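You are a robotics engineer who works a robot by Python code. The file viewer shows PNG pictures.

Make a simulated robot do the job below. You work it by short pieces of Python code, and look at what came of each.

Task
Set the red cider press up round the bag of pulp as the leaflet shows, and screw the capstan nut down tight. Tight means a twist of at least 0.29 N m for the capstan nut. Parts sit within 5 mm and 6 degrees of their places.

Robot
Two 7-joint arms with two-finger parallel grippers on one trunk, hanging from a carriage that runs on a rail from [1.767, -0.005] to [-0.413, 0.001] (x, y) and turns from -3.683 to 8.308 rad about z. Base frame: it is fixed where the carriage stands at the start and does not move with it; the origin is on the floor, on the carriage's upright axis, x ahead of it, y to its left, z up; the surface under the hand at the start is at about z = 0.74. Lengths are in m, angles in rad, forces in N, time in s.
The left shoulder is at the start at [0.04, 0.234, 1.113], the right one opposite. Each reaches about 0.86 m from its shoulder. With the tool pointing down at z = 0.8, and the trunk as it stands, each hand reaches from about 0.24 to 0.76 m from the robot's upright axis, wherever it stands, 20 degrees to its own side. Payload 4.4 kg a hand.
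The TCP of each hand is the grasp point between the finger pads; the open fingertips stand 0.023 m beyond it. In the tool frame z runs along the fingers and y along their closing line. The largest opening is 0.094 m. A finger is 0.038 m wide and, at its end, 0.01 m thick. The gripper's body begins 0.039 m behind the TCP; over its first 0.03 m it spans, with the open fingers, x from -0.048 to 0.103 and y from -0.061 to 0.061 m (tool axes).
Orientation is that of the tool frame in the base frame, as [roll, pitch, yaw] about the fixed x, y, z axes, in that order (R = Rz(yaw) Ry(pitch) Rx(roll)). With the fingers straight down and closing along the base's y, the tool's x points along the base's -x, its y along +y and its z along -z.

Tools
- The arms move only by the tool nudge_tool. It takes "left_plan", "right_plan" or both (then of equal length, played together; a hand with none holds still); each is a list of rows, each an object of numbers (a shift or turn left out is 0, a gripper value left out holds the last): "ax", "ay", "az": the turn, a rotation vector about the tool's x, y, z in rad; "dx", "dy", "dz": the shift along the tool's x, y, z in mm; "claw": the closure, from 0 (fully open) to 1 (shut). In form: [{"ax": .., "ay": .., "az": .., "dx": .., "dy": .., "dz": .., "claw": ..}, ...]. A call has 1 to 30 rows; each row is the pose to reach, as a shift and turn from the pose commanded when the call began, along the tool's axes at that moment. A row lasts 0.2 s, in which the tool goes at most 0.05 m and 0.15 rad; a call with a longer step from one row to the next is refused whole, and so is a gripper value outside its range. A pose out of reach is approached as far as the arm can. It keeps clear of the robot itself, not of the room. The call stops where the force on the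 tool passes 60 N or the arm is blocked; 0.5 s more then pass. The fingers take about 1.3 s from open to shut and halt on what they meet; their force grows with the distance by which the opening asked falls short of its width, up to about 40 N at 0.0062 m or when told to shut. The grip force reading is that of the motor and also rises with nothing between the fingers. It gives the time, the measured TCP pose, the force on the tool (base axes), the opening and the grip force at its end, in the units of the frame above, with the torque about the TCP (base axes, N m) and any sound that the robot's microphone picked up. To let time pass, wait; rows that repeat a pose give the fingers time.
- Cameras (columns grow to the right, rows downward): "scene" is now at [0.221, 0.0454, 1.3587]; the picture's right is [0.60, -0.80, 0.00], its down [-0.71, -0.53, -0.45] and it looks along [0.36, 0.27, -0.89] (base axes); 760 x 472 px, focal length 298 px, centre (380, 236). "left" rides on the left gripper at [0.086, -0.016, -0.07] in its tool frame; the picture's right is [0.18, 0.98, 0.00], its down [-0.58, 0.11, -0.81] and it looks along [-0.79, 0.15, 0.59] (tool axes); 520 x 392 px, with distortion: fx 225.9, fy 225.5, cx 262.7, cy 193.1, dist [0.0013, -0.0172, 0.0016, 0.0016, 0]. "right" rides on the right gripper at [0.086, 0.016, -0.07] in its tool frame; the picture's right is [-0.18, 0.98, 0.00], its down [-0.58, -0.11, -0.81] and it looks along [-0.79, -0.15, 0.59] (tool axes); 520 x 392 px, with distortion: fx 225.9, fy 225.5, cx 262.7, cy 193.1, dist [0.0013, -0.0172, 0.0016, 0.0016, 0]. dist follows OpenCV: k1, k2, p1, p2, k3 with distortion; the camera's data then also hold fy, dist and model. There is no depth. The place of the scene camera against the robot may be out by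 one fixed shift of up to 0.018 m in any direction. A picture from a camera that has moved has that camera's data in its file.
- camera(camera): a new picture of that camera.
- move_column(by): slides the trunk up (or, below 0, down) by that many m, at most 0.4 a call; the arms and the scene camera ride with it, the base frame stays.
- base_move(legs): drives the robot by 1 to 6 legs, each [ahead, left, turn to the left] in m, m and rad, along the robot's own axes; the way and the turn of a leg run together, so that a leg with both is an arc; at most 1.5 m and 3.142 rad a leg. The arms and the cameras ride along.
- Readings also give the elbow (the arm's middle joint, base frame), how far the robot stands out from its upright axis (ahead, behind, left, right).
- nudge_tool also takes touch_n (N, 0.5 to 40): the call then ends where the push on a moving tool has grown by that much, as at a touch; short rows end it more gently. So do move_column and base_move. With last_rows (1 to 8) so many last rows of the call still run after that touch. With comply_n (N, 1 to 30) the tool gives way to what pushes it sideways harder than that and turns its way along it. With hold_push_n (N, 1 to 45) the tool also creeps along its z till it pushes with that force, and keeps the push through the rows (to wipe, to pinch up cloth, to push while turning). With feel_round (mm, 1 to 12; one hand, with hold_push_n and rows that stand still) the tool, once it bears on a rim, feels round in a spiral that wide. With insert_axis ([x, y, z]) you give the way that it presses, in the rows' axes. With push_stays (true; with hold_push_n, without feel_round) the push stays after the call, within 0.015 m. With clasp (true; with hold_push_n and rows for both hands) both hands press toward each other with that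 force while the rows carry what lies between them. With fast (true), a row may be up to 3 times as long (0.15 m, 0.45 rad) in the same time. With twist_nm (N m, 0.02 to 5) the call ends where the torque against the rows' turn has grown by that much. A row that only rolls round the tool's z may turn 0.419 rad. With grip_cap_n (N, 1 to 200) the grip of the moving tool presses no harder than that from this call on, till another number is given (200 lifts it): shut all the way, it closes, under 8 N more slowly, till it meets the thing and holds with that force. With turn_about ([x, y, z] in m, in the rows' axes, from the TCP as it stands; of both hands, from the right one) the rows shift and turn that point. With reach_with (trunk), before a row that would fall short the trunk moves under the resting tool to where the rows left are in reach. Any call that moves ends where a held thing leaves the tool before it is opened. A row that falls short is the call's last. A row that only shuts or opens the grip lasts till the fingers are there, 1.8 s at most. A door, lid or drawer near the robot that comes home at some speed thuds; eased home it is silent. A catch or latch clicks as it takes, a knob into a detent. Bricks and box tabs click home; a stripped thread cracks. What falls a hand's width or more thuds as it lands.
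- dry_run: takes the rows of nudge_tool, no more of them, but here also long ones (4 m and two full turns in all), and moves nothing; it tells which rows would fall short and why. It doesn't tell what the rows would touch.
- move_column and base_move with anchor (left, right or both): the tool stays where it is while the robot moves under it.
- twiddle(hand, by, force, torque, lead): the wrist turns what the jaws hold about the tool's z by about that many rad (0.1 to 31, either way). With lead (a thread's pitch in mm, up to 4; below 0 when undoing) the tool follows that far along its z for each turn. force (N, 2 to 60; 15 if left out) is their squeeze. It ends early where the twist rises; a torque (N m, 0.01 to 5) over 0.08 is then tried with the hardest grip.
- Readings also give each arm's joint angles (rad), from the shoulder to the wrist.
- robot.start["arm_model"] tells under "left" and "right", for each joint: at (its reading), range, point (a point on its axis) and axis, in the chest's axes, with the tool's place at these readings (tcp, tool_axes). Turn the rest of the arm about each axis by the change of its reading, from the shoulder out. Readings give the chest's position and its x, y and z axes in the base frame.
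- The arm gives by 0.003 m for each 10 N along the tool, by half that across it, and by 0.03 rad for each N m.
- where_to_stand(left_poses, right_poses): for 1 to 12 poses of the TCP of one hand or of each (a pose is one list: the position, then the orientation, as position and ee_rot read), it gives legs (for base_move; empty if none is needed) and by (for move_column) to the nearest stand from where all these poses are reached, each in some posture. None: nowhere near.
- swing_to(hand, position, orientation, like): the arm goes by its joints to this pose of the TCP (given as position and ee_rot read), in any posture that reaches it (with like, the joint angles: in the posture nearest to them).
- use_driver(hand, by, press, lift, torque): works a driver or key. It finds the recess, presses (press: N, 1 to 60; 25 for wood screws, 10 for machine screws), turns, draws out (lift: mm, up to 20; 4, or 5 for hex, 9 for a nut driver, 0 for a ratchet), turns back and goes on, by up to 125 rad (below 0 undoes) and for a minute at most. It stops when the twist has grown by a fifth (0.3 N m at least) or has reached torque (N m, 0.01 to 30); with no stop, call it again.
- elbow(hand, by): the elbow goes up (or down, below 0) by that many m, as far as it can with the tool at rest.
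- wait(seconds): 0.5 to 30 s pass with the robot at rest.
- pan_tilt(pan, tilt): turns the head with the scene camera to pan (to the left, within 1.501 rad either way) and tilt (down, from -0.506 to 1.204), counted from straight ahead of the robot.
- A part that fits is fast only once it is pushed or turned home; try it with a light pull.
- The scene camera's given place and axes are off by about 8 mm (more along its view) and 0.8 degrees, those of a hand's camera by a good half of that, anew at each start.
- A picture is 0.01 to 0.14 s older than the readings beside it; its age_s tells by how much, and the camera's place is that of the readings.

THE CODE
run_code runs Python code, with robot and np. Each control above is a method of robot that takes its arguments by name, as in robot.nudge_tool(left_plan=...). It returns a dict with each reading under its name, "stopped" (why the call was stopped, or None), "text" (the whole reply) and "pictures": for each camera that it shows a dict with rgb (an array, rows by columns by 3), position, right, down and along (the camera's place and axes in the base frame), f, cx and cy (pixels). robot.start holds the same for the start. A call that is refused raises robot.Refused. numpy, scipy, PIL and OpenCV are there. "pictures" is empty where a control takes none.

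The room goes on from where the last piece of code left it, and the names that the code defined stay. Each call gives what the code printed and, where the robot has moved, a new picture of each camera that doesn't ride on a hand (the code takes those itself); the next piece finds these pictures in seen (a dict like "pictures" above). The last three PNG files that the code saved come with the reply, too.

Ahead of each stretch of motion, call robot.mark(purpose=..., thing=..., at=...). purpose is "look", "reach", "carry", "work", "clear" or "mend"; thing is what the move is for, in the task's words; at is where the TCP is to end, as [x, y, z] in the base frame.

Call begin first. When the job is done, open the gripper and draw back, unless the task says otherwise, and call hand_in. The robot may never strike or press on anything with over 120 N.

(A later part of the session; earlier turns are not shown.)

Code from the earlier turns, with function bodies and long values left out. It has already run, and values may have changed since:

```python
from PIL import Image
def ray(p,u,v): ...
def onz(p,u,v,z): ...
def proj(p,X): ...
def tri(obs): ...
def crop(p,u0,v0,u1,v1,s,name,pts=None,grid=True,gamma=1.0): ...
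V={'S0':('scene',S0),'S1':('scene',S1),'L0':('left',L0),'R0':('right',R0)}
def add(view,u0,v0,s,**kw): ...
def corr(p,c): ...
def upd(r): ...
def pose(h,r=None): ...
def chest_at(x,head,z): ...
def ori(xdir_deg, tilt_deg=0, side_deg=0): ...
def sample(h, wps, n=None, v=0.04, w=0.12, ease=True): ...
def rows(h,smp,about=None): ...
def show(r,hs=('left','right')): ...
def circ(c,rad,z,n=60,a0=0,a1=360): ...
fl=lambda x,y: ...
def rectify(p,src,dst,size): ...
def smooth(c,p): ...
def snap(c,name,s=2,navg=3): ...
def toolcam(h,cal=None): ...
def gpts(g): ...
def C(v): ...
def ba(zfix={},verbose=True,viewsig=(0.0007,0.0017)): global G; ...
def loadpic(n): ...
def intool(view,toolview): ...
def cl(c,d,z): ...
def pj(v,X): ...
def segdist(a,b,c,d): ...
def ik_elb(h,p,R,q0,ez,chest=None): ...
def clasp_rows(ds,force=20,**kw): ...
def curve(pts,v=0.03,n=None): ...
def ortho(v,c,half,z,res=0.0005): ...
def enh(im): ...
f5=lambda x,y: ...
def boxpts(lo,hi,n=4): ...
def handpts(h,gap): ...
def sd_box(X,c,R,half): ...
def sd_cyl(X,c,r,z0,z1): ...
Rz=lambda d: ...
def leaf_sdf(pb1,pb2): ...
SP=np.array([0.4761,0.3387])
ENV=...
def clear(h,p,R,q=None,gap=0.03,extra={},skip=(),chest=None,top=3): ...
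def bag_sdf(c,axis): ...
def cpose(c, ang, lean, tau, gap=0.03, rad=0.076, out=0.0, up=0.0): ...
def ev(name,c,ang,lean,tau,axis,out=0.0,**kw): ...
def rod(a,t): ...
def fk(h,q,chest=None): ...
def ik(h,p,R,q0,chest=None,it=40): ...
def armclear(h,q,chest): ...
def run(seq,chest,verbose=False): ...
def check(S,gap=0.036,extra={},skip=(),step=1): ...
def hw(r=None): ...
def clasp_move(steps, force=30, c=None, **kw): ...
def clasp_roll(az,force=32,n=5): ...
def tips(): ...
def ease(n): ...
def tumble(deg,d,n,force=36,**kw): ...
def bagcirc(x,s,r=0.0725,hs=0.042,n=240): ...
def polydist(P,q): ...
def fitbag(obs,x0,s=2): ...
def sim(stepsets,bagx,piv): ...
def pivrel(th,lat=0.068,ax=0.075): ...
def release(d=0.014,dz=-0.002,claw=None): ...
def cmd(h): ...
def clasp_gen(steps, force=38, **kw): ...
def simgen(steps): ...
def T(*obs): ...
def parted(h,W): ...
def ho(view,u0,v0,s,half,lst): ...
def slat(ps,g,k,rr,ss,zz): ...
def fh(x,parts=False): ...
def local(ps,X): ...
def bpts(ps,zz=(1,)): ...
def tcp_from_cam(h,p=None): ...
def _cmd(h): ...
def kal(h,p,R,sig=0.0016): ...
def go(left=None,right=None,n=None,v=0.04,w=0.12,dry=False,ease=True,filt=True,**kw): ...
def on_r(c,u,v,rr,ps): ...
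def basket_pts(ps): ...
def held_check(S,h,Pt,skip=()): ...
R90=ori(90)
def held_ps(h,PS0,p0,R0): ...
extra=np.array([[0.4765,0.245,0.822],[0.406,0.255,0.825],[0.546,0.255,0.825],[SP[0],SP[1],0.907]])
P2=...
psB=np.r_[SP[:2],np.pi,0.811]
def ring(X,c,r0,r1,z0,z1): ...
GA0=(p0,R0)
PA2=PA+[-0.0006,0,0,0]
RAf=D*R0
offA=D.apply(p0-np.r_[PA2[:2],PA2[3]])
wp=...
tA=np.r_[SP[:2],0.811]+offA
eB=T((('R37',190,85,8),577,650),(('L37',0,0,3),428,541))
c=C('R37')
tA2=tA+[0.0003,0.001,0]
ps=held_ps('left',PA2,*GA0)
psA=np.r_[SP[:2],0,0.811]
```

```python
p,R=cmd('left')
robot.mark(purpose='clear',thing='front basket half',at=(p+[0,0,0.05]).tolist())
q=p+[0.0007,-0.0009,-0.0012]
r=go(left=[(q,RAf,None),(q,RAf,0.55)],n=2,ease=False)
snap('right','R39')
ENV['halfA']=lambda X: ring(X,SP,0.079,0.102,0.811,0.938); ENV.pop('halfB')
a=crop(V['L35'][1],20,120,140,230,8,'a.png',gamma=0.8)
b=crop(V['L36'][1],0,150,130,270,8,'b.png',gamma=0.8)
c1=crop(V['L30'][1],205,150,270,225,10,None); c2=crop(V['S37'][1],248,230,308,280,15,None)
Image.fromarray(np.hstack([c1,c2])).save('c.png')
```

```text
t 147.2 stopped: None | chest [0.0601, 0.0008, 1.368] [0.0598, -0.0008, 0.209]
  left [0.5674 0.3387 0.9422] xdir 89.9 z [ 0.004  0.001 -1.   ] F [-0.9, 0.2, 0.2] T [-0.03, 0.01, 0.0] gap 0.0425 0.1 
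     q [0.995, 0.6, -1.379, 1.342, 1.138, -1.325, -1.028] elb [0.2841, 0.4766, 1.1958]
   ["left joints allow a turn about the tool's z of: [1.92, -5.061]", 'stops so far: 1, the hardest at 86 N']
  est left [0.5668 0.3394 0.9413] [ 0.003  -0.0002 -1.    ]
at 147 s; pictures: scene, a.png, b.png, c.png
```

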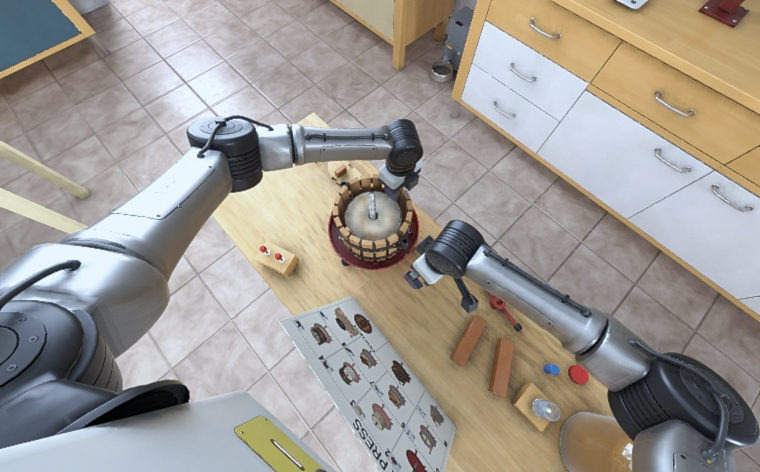

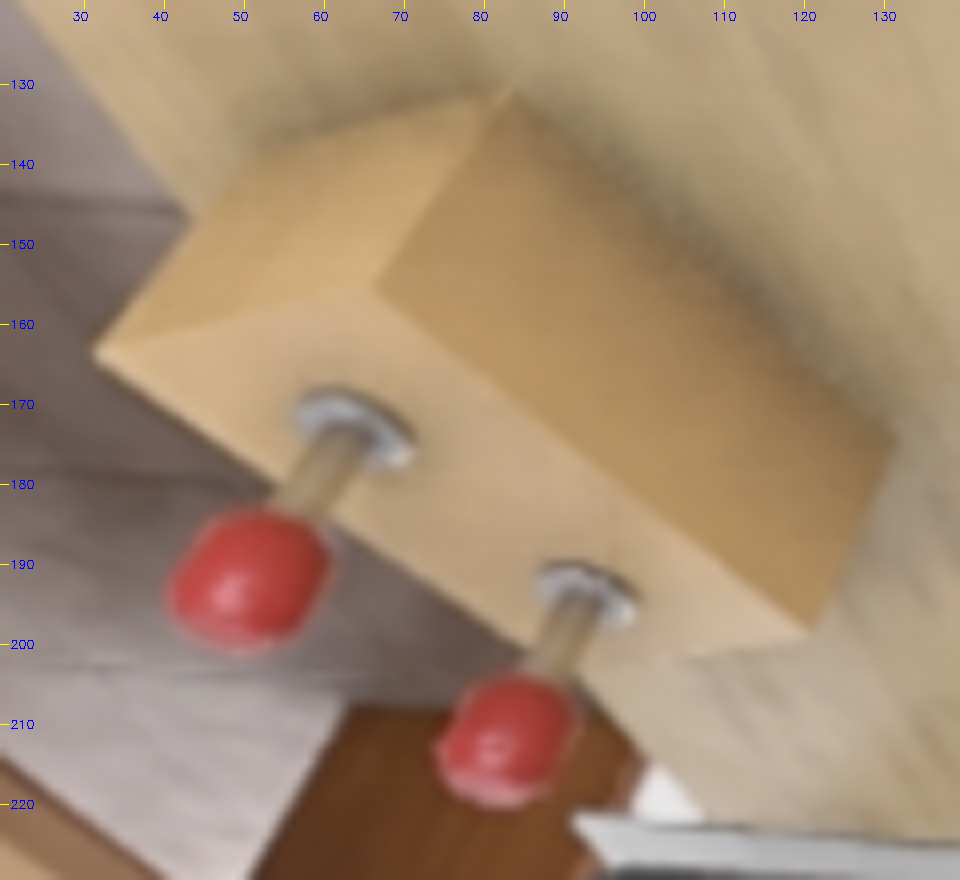

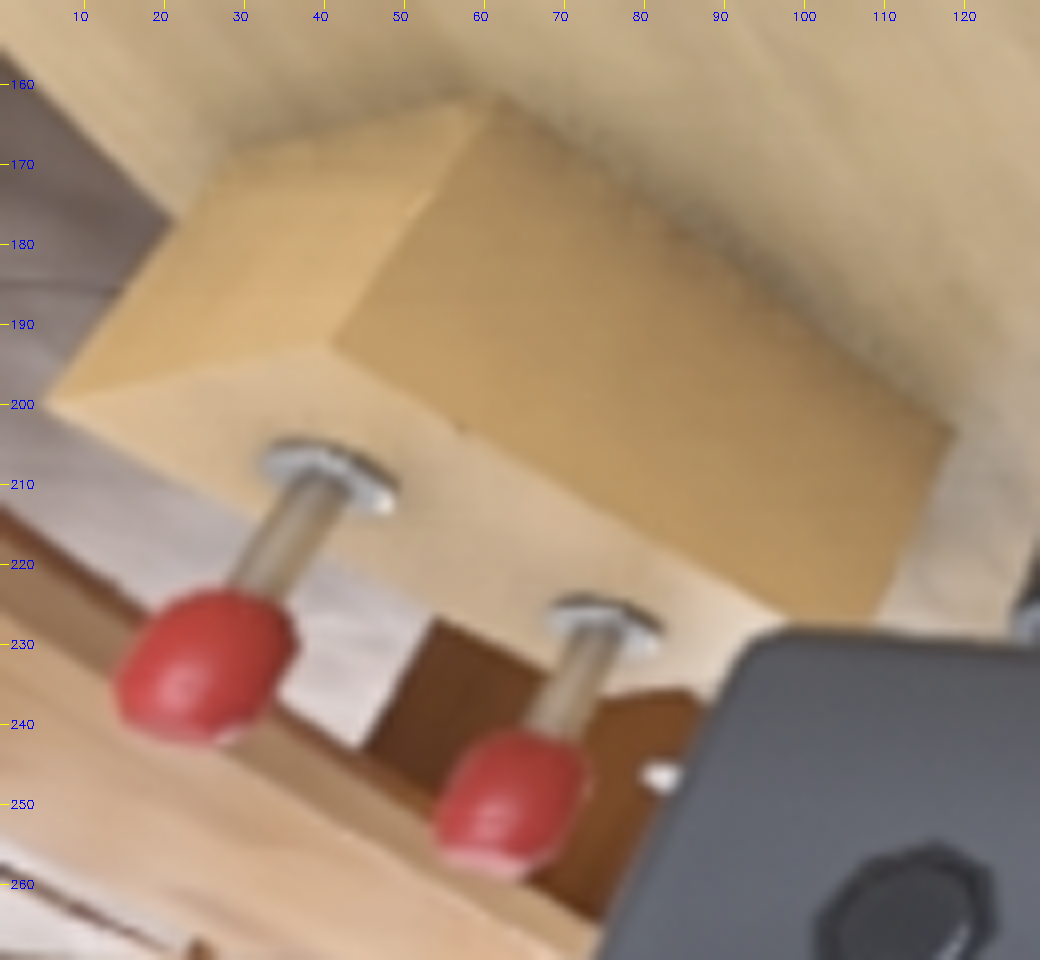

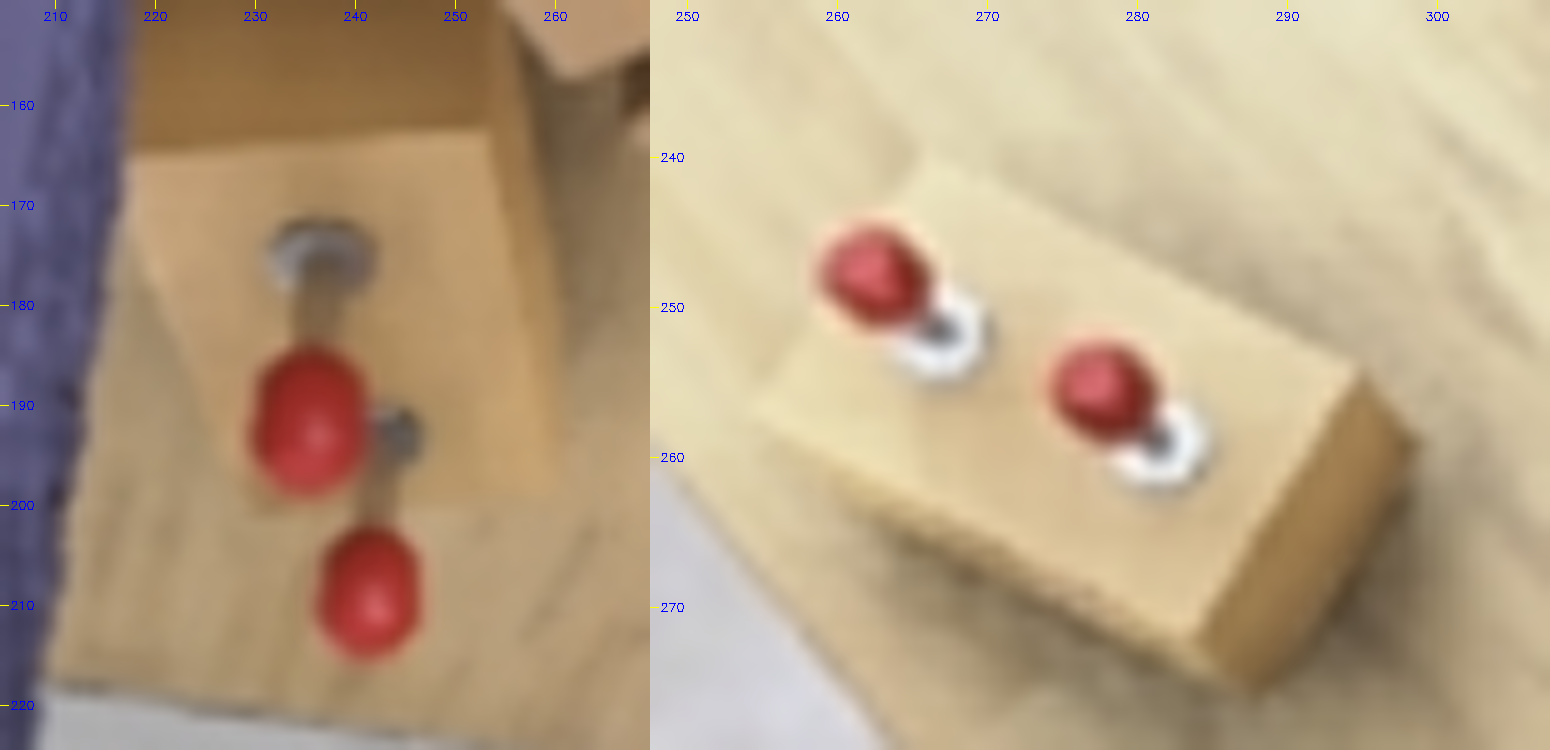

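```python
A_=('L35',20,120,8);B_=('L36',0,150,8);C_=('L30',205,150,10);D_=('S37',248,230,15)
k1=T((A_,251,579),(B_,207,667),(C_,310,420),(D_,877-650,277))
k2=T((A_,507,741),(B_,513,804),(C_,369,594),(D_,1105-650,391))
c1=T((A_,353,430),(B_,328,478),(C_,321,260),(D_,940-650,332))
c2=T((A_,585,596),(B_,603,627),(D_,1157-650,440))
bl=[T((A_,375,287),(B_,331,346),(C_,489,130),(D_,922-650,150)),T((A_,812,634),(C_,560,497),(D_,1362-650,370))]
c=C('L30'); d=np.dot(k1-c['position'],c['along']); print('knob w',118/10*d/226,'h',152/10*d/226,'shaft',48/10*d/226,'collar',108/10*np.dot(c1-c['position'],c['along'])/226, 'elev',np.degrees(np.arcsin((c['position']-k1)[2]/np.linalg.norm(c['position']-k1))))
crop(V['R39'][1],235,130,300,215,12,'a.png',gamma=0.6)
```

```text
[0.208  0.5    0.8229] [[0.3, 0.3], [0.0, -0.1], [0.2, -0.1], [-0.2, 0.0]]
[0.2255 0.453  0.8233] [[0.4, 0.2], [0.0, -0.0], [0.1, -0.1], [-0.2, 0.0]]
[0.208  0.4997 0.7909] [[0.2, 0.1], [-0.0, -0.0], [0.3, -0.0], [-0.2, 0.1]]
[0.2257 0.4536 0.7912] [[0.2, 0.1], [0.1, -0.1], [-0.1, -0.0]]
[0.2279 0.5335 0.7886] [[-0.2, 0.2], [-0.5, -0.2], [0.3, -0.0], [0.1, 0.1]]
[0.2621 0.4397 0.7881] [[0.7, 0.4], [-0.1, -0.2], [-0.3, 0.0]]
knob w 0.017999001702161486 h 0.023185154734987674 shaft 0.00732162781104874 collar 0.01738078698992865 elev 35.9371870090499
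at 147 s; pictures: a.png
```

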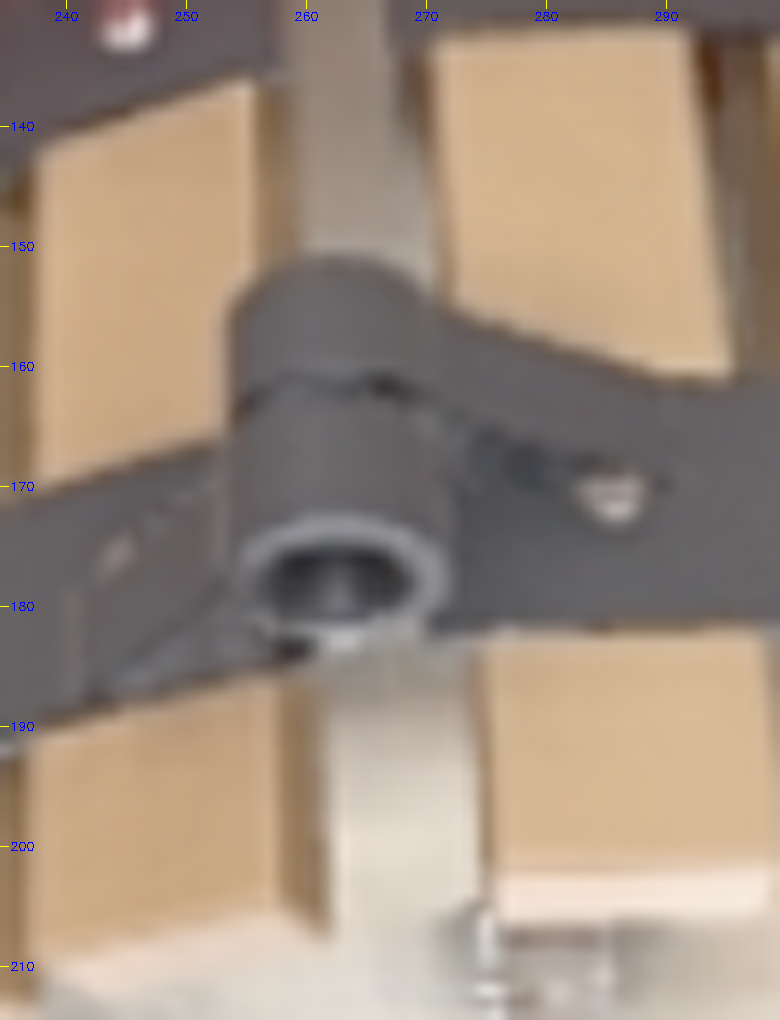

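```python
p,R=cmd('left')
g1=k1+[0,0.005,0.010]
wp=[(p+[0,0.002,0.045],None,None),((0.54,0.45,0.995),R90,None),((0.35,0.52,0.96),R90,None),(g1+[0.008,0,0.06],R90,None),(g1+[0,0,0.025],R90,None),(g1,R90,None)]
S=go(left=wp,dry=True,v=0.036); check({'left':sample('left',wp,60)},gap=0.0425,skip=('pins',))
```

```text
18 every row is in reach
left min [(0.007, 'fing', 'halfA', 0), (0.015, 'fing', 'pulp', 0), (0.03, 'body', 'spindle', 0), (0.036, 'rail', 'spindle', 0), (0.044, 'hold', 'spindle', 3)] limit margin 0.53 err 0.1 q [ 0.49  1.32 -1.56  1.8   0.87 -0.69 -0.95] elb [0.0377 0.5976 1.2584]
at 147 s; pictures: scene
```

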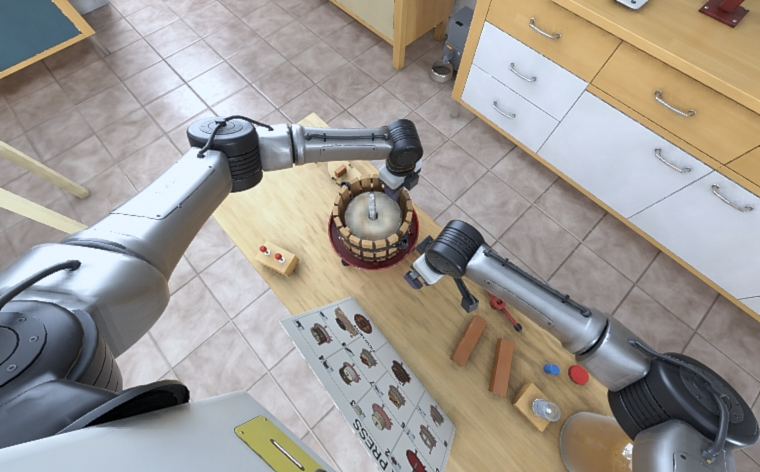

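```python
robot.mark(purpose='reach',thing='first pin',at=g1.tolist())
r=go(left=wp,v=0.036)
snap('left','L40'); snap('scene','S40')
crop(V['L40'][1],190,60,340,240,6,'a.png',pts=proj(C('L40'),np.array([k1,k2,[.208,.4997,.7909],[.2257,.4536,.7912]])),gamma=0.8)
crop(V['S40'][1],320,160,430,280,10,'b.png',pts=proj(C('S40'),np.r_[bpts(psA,(1,)),bpts(psB,(1,)),[[0.4765,0.452,0.916],[0.4765,0.2255,0.916]]]),gamma=0.8)
```

```text
t 151.3 stopped: None | chest [0.0609, 0.0003, 1.3661] [0.0598, -0.0008, 0.209]
  left [0.2079 0.5072 0.8339] xdir 89.9 z [ 0.004  0.001 -1.   ] F [-0.1, 0.8, 0.7] T [-0.01, -0.02, 0.0] gap 0.0425 0.0 
     q [0.504, 1.321, -1.564, 1.805, 0.874, -0.688, -0.955] elb [0.0388, 0.596, 1.2622]
   ["left joints allow a turn about the tool's z of: [2.094, -4.189]", 'stops so far: 1, the hardest at 86 N']
  est left [0.2079 0.5067 0.8329] [ 0.0026  0.0001 -1.    ]
at 151 s; pictures: scene, S40.png, a.png, b.png
```

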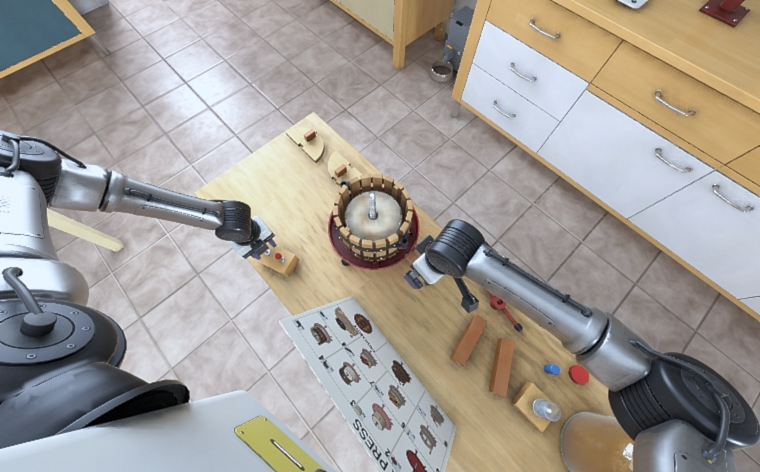

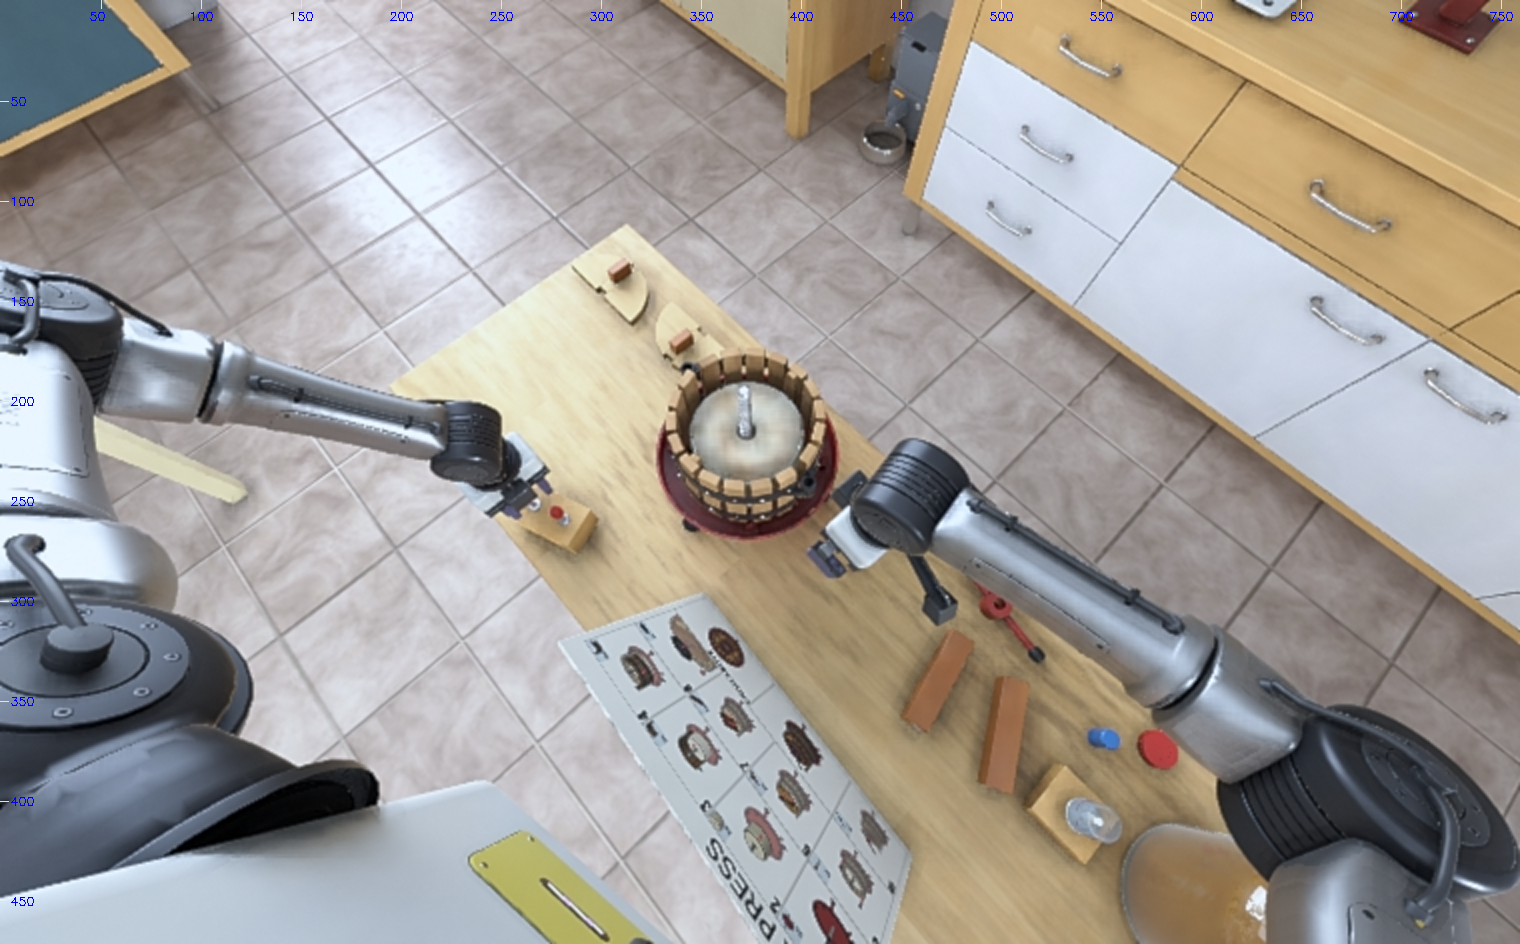

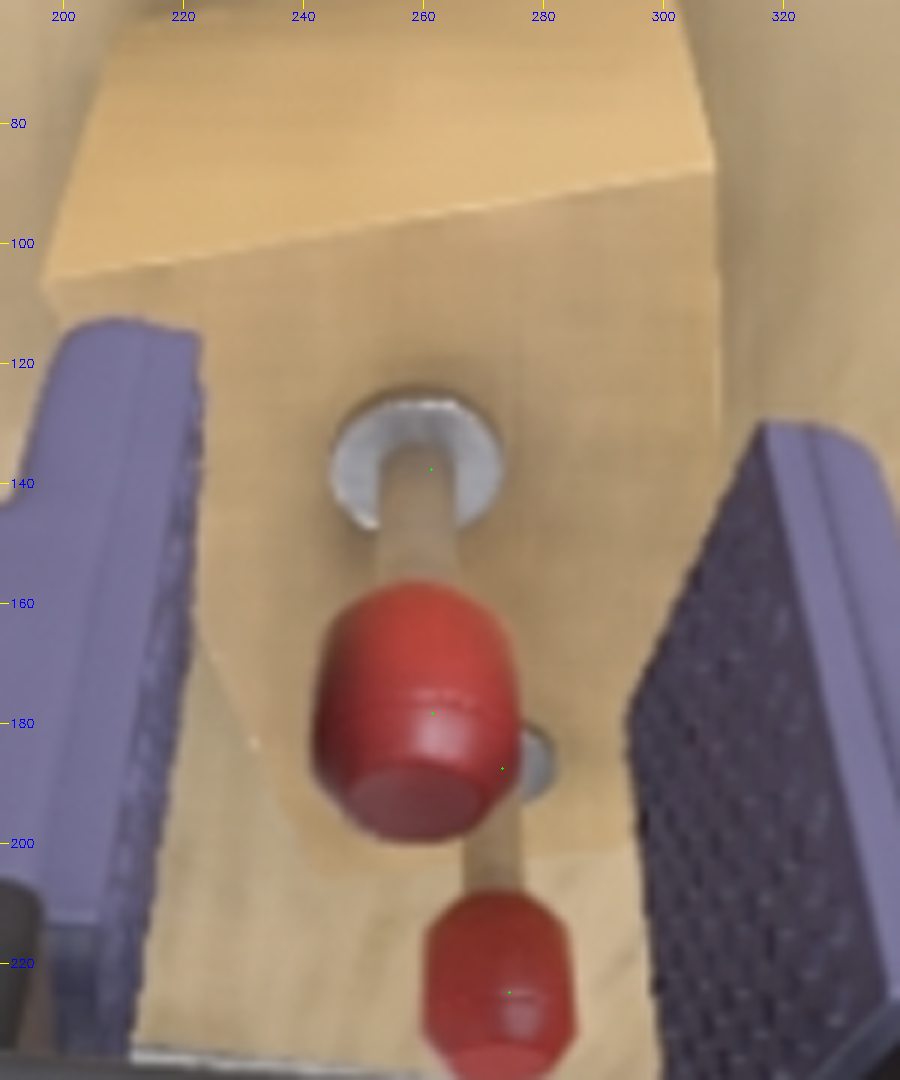

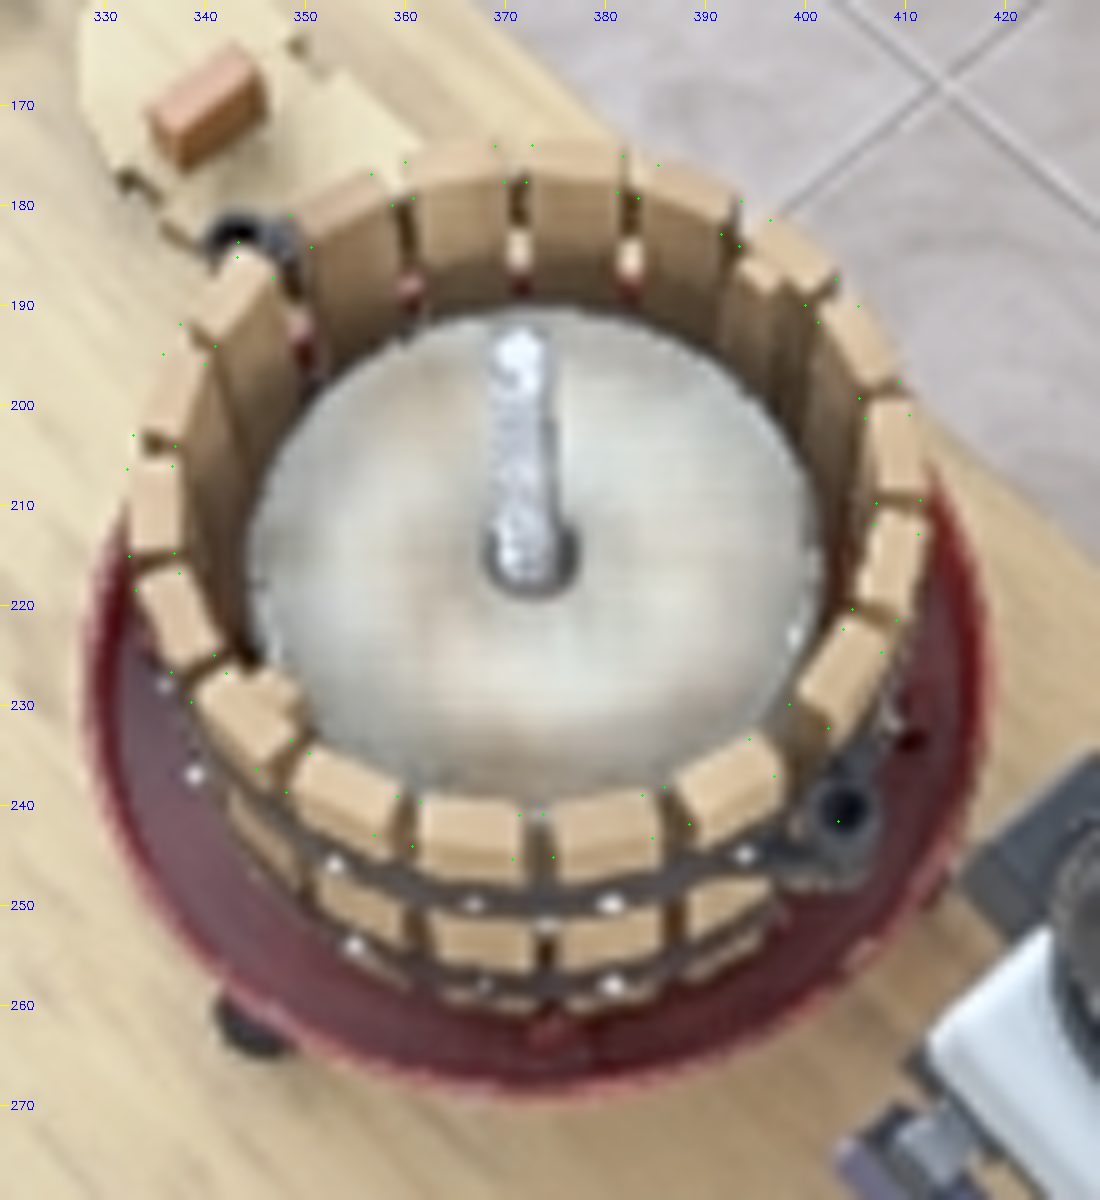

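```python
tc=toolcam('left')
kt=onz(tc,190+416/6-.5,60+712/6-.5,0.010); ct=onz(tc,190+417/6-.5,60+468/6-.5,0.042); print(kt,ct)
p,R=cmd('left')
q=p+R.apply([kt[0]+0.005,kt[1],0]); print(q)
r=go(left=[(q,R90,0.7),(q,R90,1.0)],n=2,ease=False)
snap('left','L41')
crop(V['L41'][1],190,60,340,240,6,'a.png',gamma=0.8)
```

```text
[-0.0075 -0.0013  0.01  ] [-0.0078 -0.0014  0.042 ]
[0.2066 0.5042 0.8329]
t 152.4 stopped: None | chest [0.0609, 0.0003, 1.3661] [0.0598, -0.0008, 0.209]
  left [0.2083 0.5031 0.833 ] xdir 89.9 z [ 0.004  0.001 -1.   ] F [-0.8, -0.2, 0.2] T [0.01, -0.02, 0.0] gap 0.0166 40.4 
     q [0.503, 1.319, -1.564, 1.812, 0.864, -0.691, -0.942] elb [0.0399, 0.5985, 1.2622]
   ["left joints allow a turn about the tool's z of: [2.443, -5.76]", 'stops so far: 1, the hardest at 86 N']
  est left [0.2072 0.5039 0.8327] [ 0.0022  0.0005 -1.    ]
at 152 s; pictures: scene, L41.png, a.png
```

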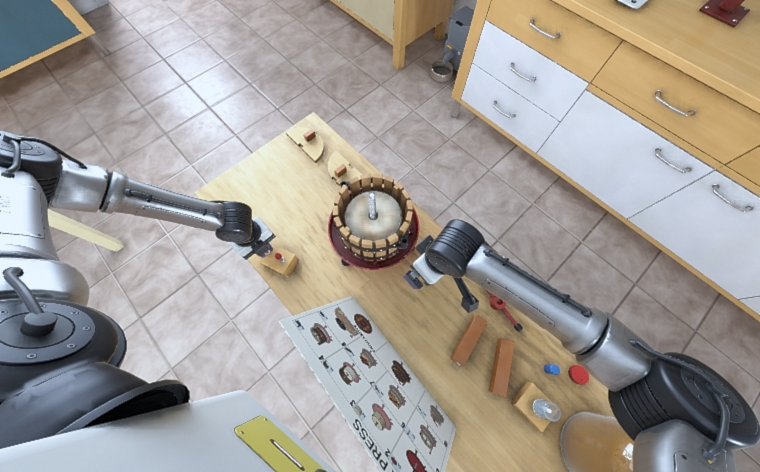

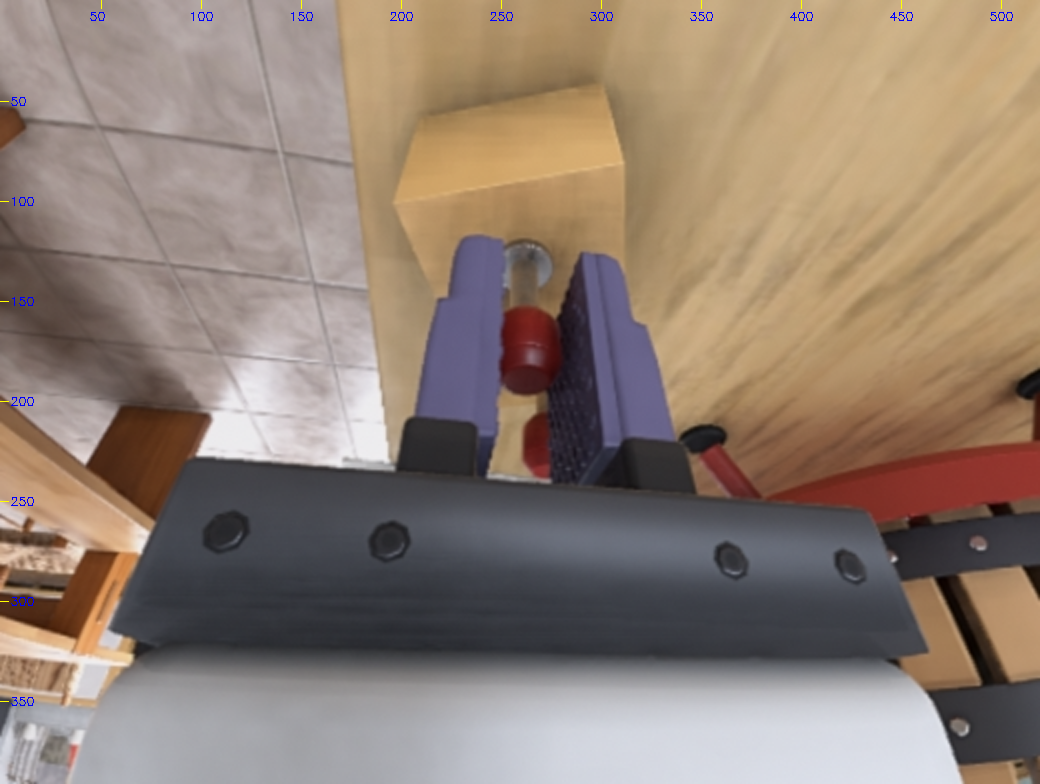

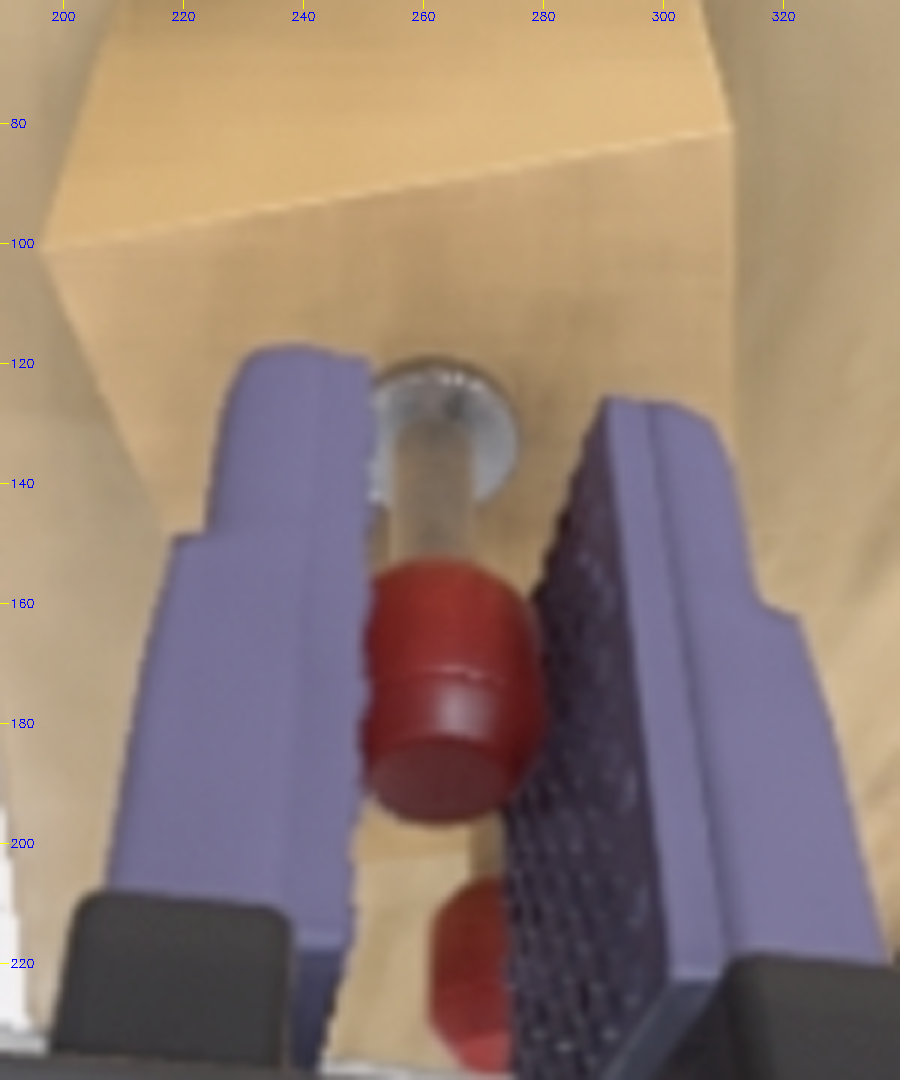

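```python
p,R=cmd('left')
eye1=np.array([0.4768,0.452,0.916]); t1=eye1+[0,0.005,0.045]
wp=[(p+[0,0,0.03],None,None),(p+[0,0,0.06],None,None),((0.27,0.50,0.975),None,None),((0.42,0.475,1.022),None,None),(t1+[0,0,0.053],R90,None)]
S=go(left=wp,dry=True,v=0.03); check({'left':sample('left',wp,40)},gap=0.017,skip=('pins',))
held_check({'left':sample('left',wp,60)},'left',np.array([[-0.005,0,z] for z in (0.04,0.06,0.091)]),skip=('pins','table'))
print([np.round(s[0],4).tolist() for s in S['left'][:5]])
robot.mark(purpose='carry',thing='first pin',at=t1.tolist())
r=go(left=wp,v=0.03)
snap('left','L42')
crop(V['L42'][1],200,30,330,210,7,'a.png',pts=proj(C('L42'),np.r_[[eye1],bpts(psA,(1,)),bpts(psB,(1,))]),gamma=0.7)
```

```text
15 every row is in reach
left min [(0.054, 'fing', 'halfA', 38), (0.075, 'fing', 'table', 0), (0.087, 'fing', 'pulp', 39), (0.09, 'box', 'spindle', 39), (0.093, 'fing', 'spindle', 39)] limit margin 0.43 err 0.1 q [ 0.98  1.01 -1.29  1.68  1.24 -1.38 -1.11] elb [0.1788 0.5713 1.2475]
[('halfA', (0.0113, 59)), ('pulp', (0.0393, 59)), ('tray', (0.092, 59)), ('spindle', (0.1058, 59)), ('leg', (0.2348, 59)), ('leaf', (0.2459, 16))]
[[0.2072, 0.5039, 0.8429], [0.2072, 0.5039, 0.8646], [0.2073, 0.5039, 0.8935], [0.2155, 0.5034, 0.9203], [0.2346, 0.5024, 0.9458]]
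t 155.9 stopped: None | chest [0.0613, -0.0013, 1.3661] [0.0598, -0.0008, 0.209]
  left [0.4781 0.4554 1.0151] xdir 89.9 z [ 0.004  0.002 -1.   ] F [0.1, -0.3, 0.3] T [-0.03, 0.01, 0.0] gap 0.0166 40.4 
     q [0.974, 1.002, -1.281, 1.679, 1.232, -1.384, -1.117] elb [0.1776, 0.5682, 1.2465]
   ["left joints allow a turn about the tool's z of: [1.92, -4.189]", 'stops so far: 1, the hardest at 86 N']
  est left [0.4776 0.4564 1.014 ] [ 0.0019  0.0009 -1.    ]
at 156 s; pictures: scene, L42.png, a.png
```

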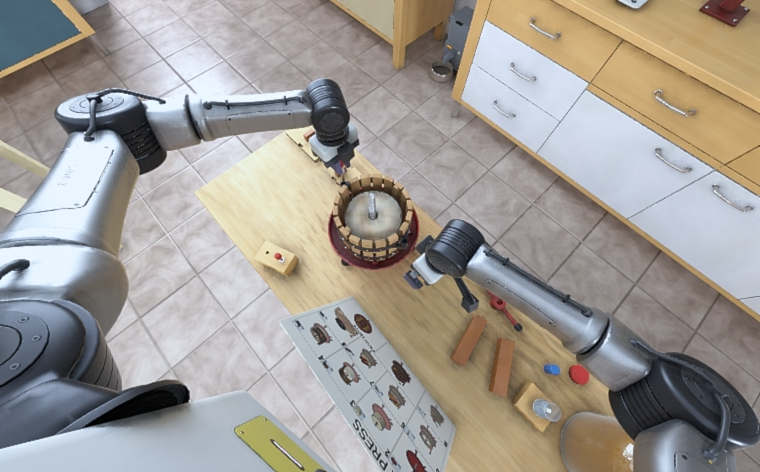

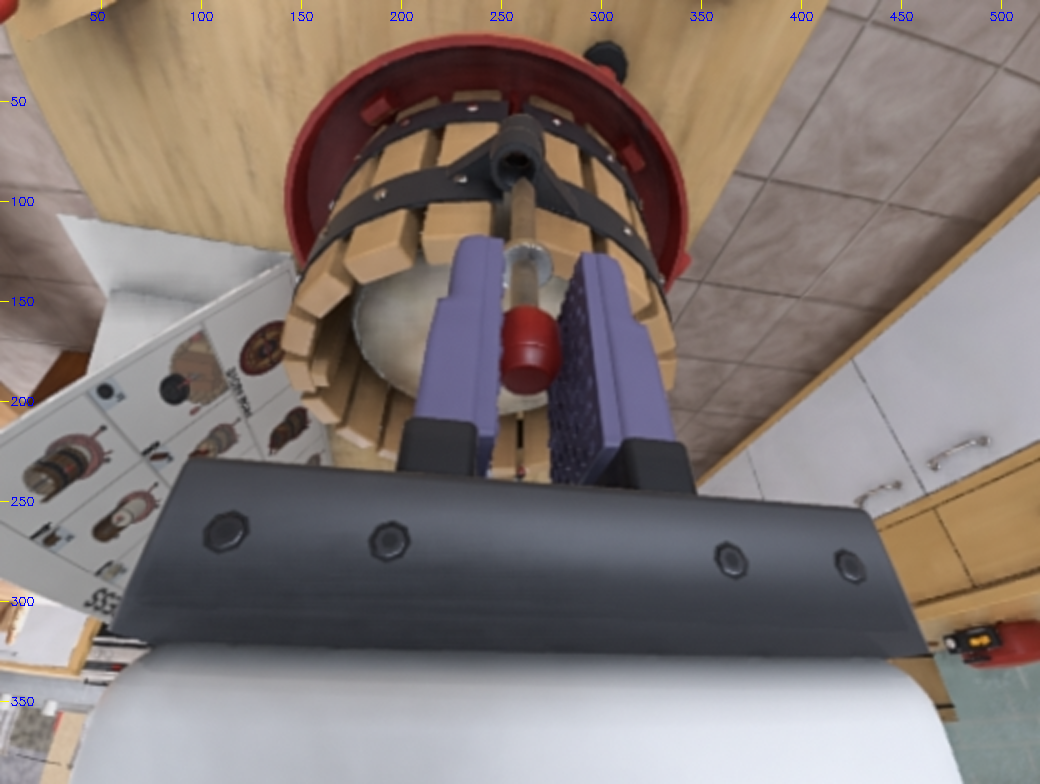

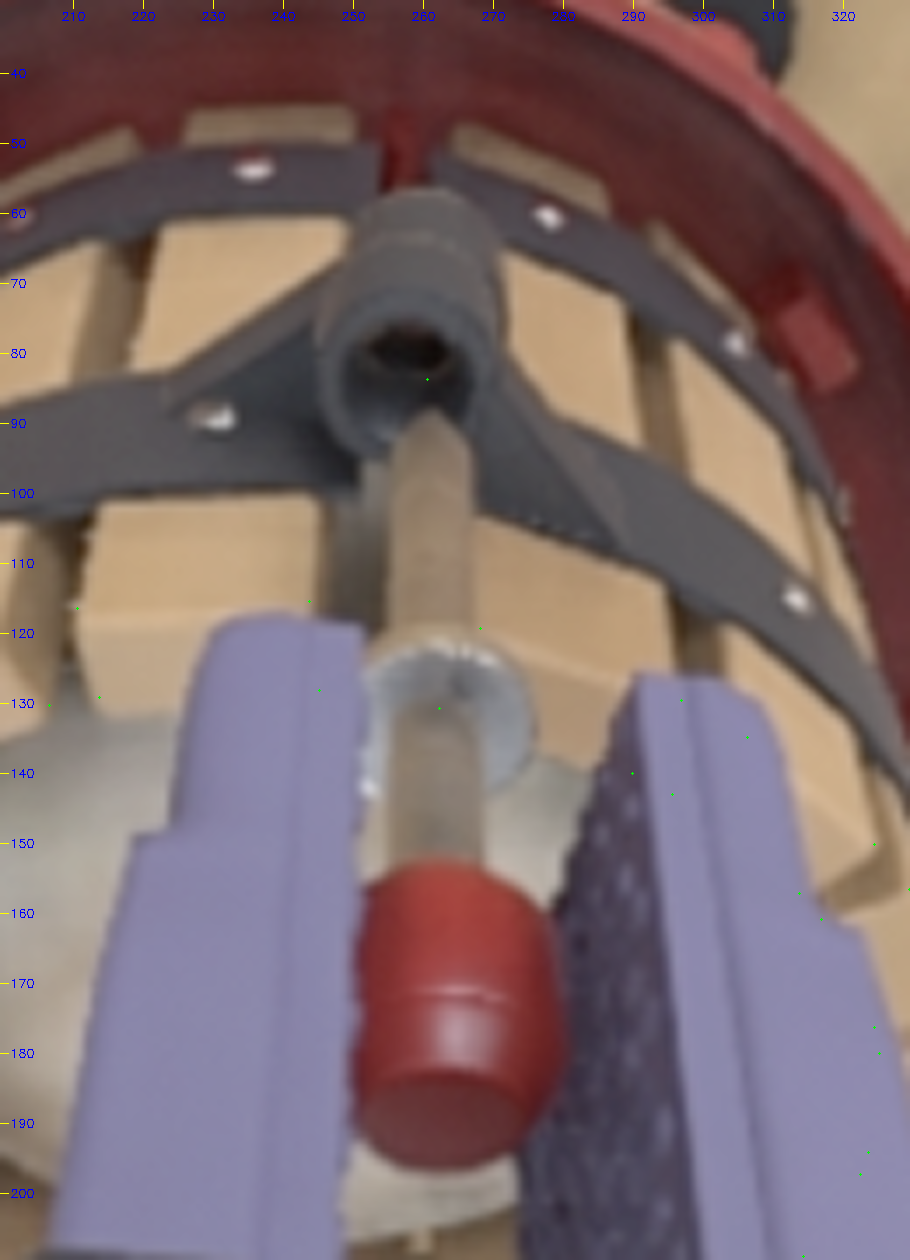

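```python
def px(u0,v0,s,x,y): return (u0+x/s-.5,v0+y/s-.5)
kt=onz(tc,*px(200,30,7,455,1012),0.010); ct=onz(tc,*px(200,30,7,438,726),0.042); print(kt,ct)
for z in (0.082,0.085,0.088,0.091): print(onz(tc,*px(200,30,7,432,410),z))
p,R=cmd('left')
for z in (0.9145,0.916,0.9175):
    e=onz(tc,*px(200,30,7,407,374),p[2]-z); print(z,e,p+R.apply(e), np.linalg.norm(onz(tc,*px(200,30,7,320,372),p[2]-z)-onz(tc,*px(200,30,7,493,372),p[2]-z)))
print(T((('L42',200,30,7),407,374),(('S40',320,160,10),238,238)))
```

```text
[-0.0038  0.001   0.01  ] [-0.0043 -0.0002  0.042 ]
[ 0.0011 -0.0018  0.082 ]
[-0.0005 -0.0015  0.085 ]
[-0.0021 -0.0013  0.088 ]
[-0.0037 -0.001   0.091 ]
0.9145 [-0.0049 -0.0035  0.0995] [0.4743 0.4516 0.9145] 0.018231128046571603
0.916 [-0.0041 -0.0036  0.098 ] [0.4742 0.4524 0.916 ] 0.01806462485009375
0.9175 [-0.0033 -0.0037  0.0965] [0.4741 0.4532 0.9175] 0.01789812165361591
[0.4758 0.4524 0.9172] [[1.6, 0.8], [-0.4, 0.3]]
[0.4758 0.4524 0.9172]
at 156 s; pictures: none, as the robot has not moved
```

```python
q=p+R.apply([0.0,-0.003,0]); 
r=go(left=[(q+[0,0,-0.004],R90,None),(np.r_[q[:2],0.985],R90,None),(np.r_[q[:2],0.957],R90,None)],n=12,ease=False,touch_n=4)
snap('left','L43')
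crop(V['L43'][1],190,50,340,230,6,'a.png',gamma=0.7)
```

```text
t 159.1 stopped: stopped in row 12 (left hand): the force on the tool changed by as much as was asked; the commanded pose now lies on the row's line, as far along as the tool got | chest [0.0614, -0.0013, 1.366] [0.0598, -0.0008, 0.209]
  left [0.4754 0.4572 0.9635] xdir 89.8 z [-0.005  0.    -1.   ] F [-1.1, -0.3, 1.0] T [0.02, 0.0, 0.0] gap 0.0166 40.1 
     q [0.902, 0.96, -1.302, 1.597, 1.187, -1.3, -1.138] elb [0.1813, 0.5608, 1.2244]
   ["left joints allow a turn about the tool's z of: [1.92, -5.411]", 'stops so far: 1, the hardest at 86 N', "stopped in row 12 (left hand): the force on the tool changed by as much as was asked; the commanded pose now lies on the row's line, as far along as the tool got"]
  est left [0.475  0.4566 0.9623] [-0.0043 -0.     -1.    ]
at 159 s; pictures: scene, L43.png, a.png
```

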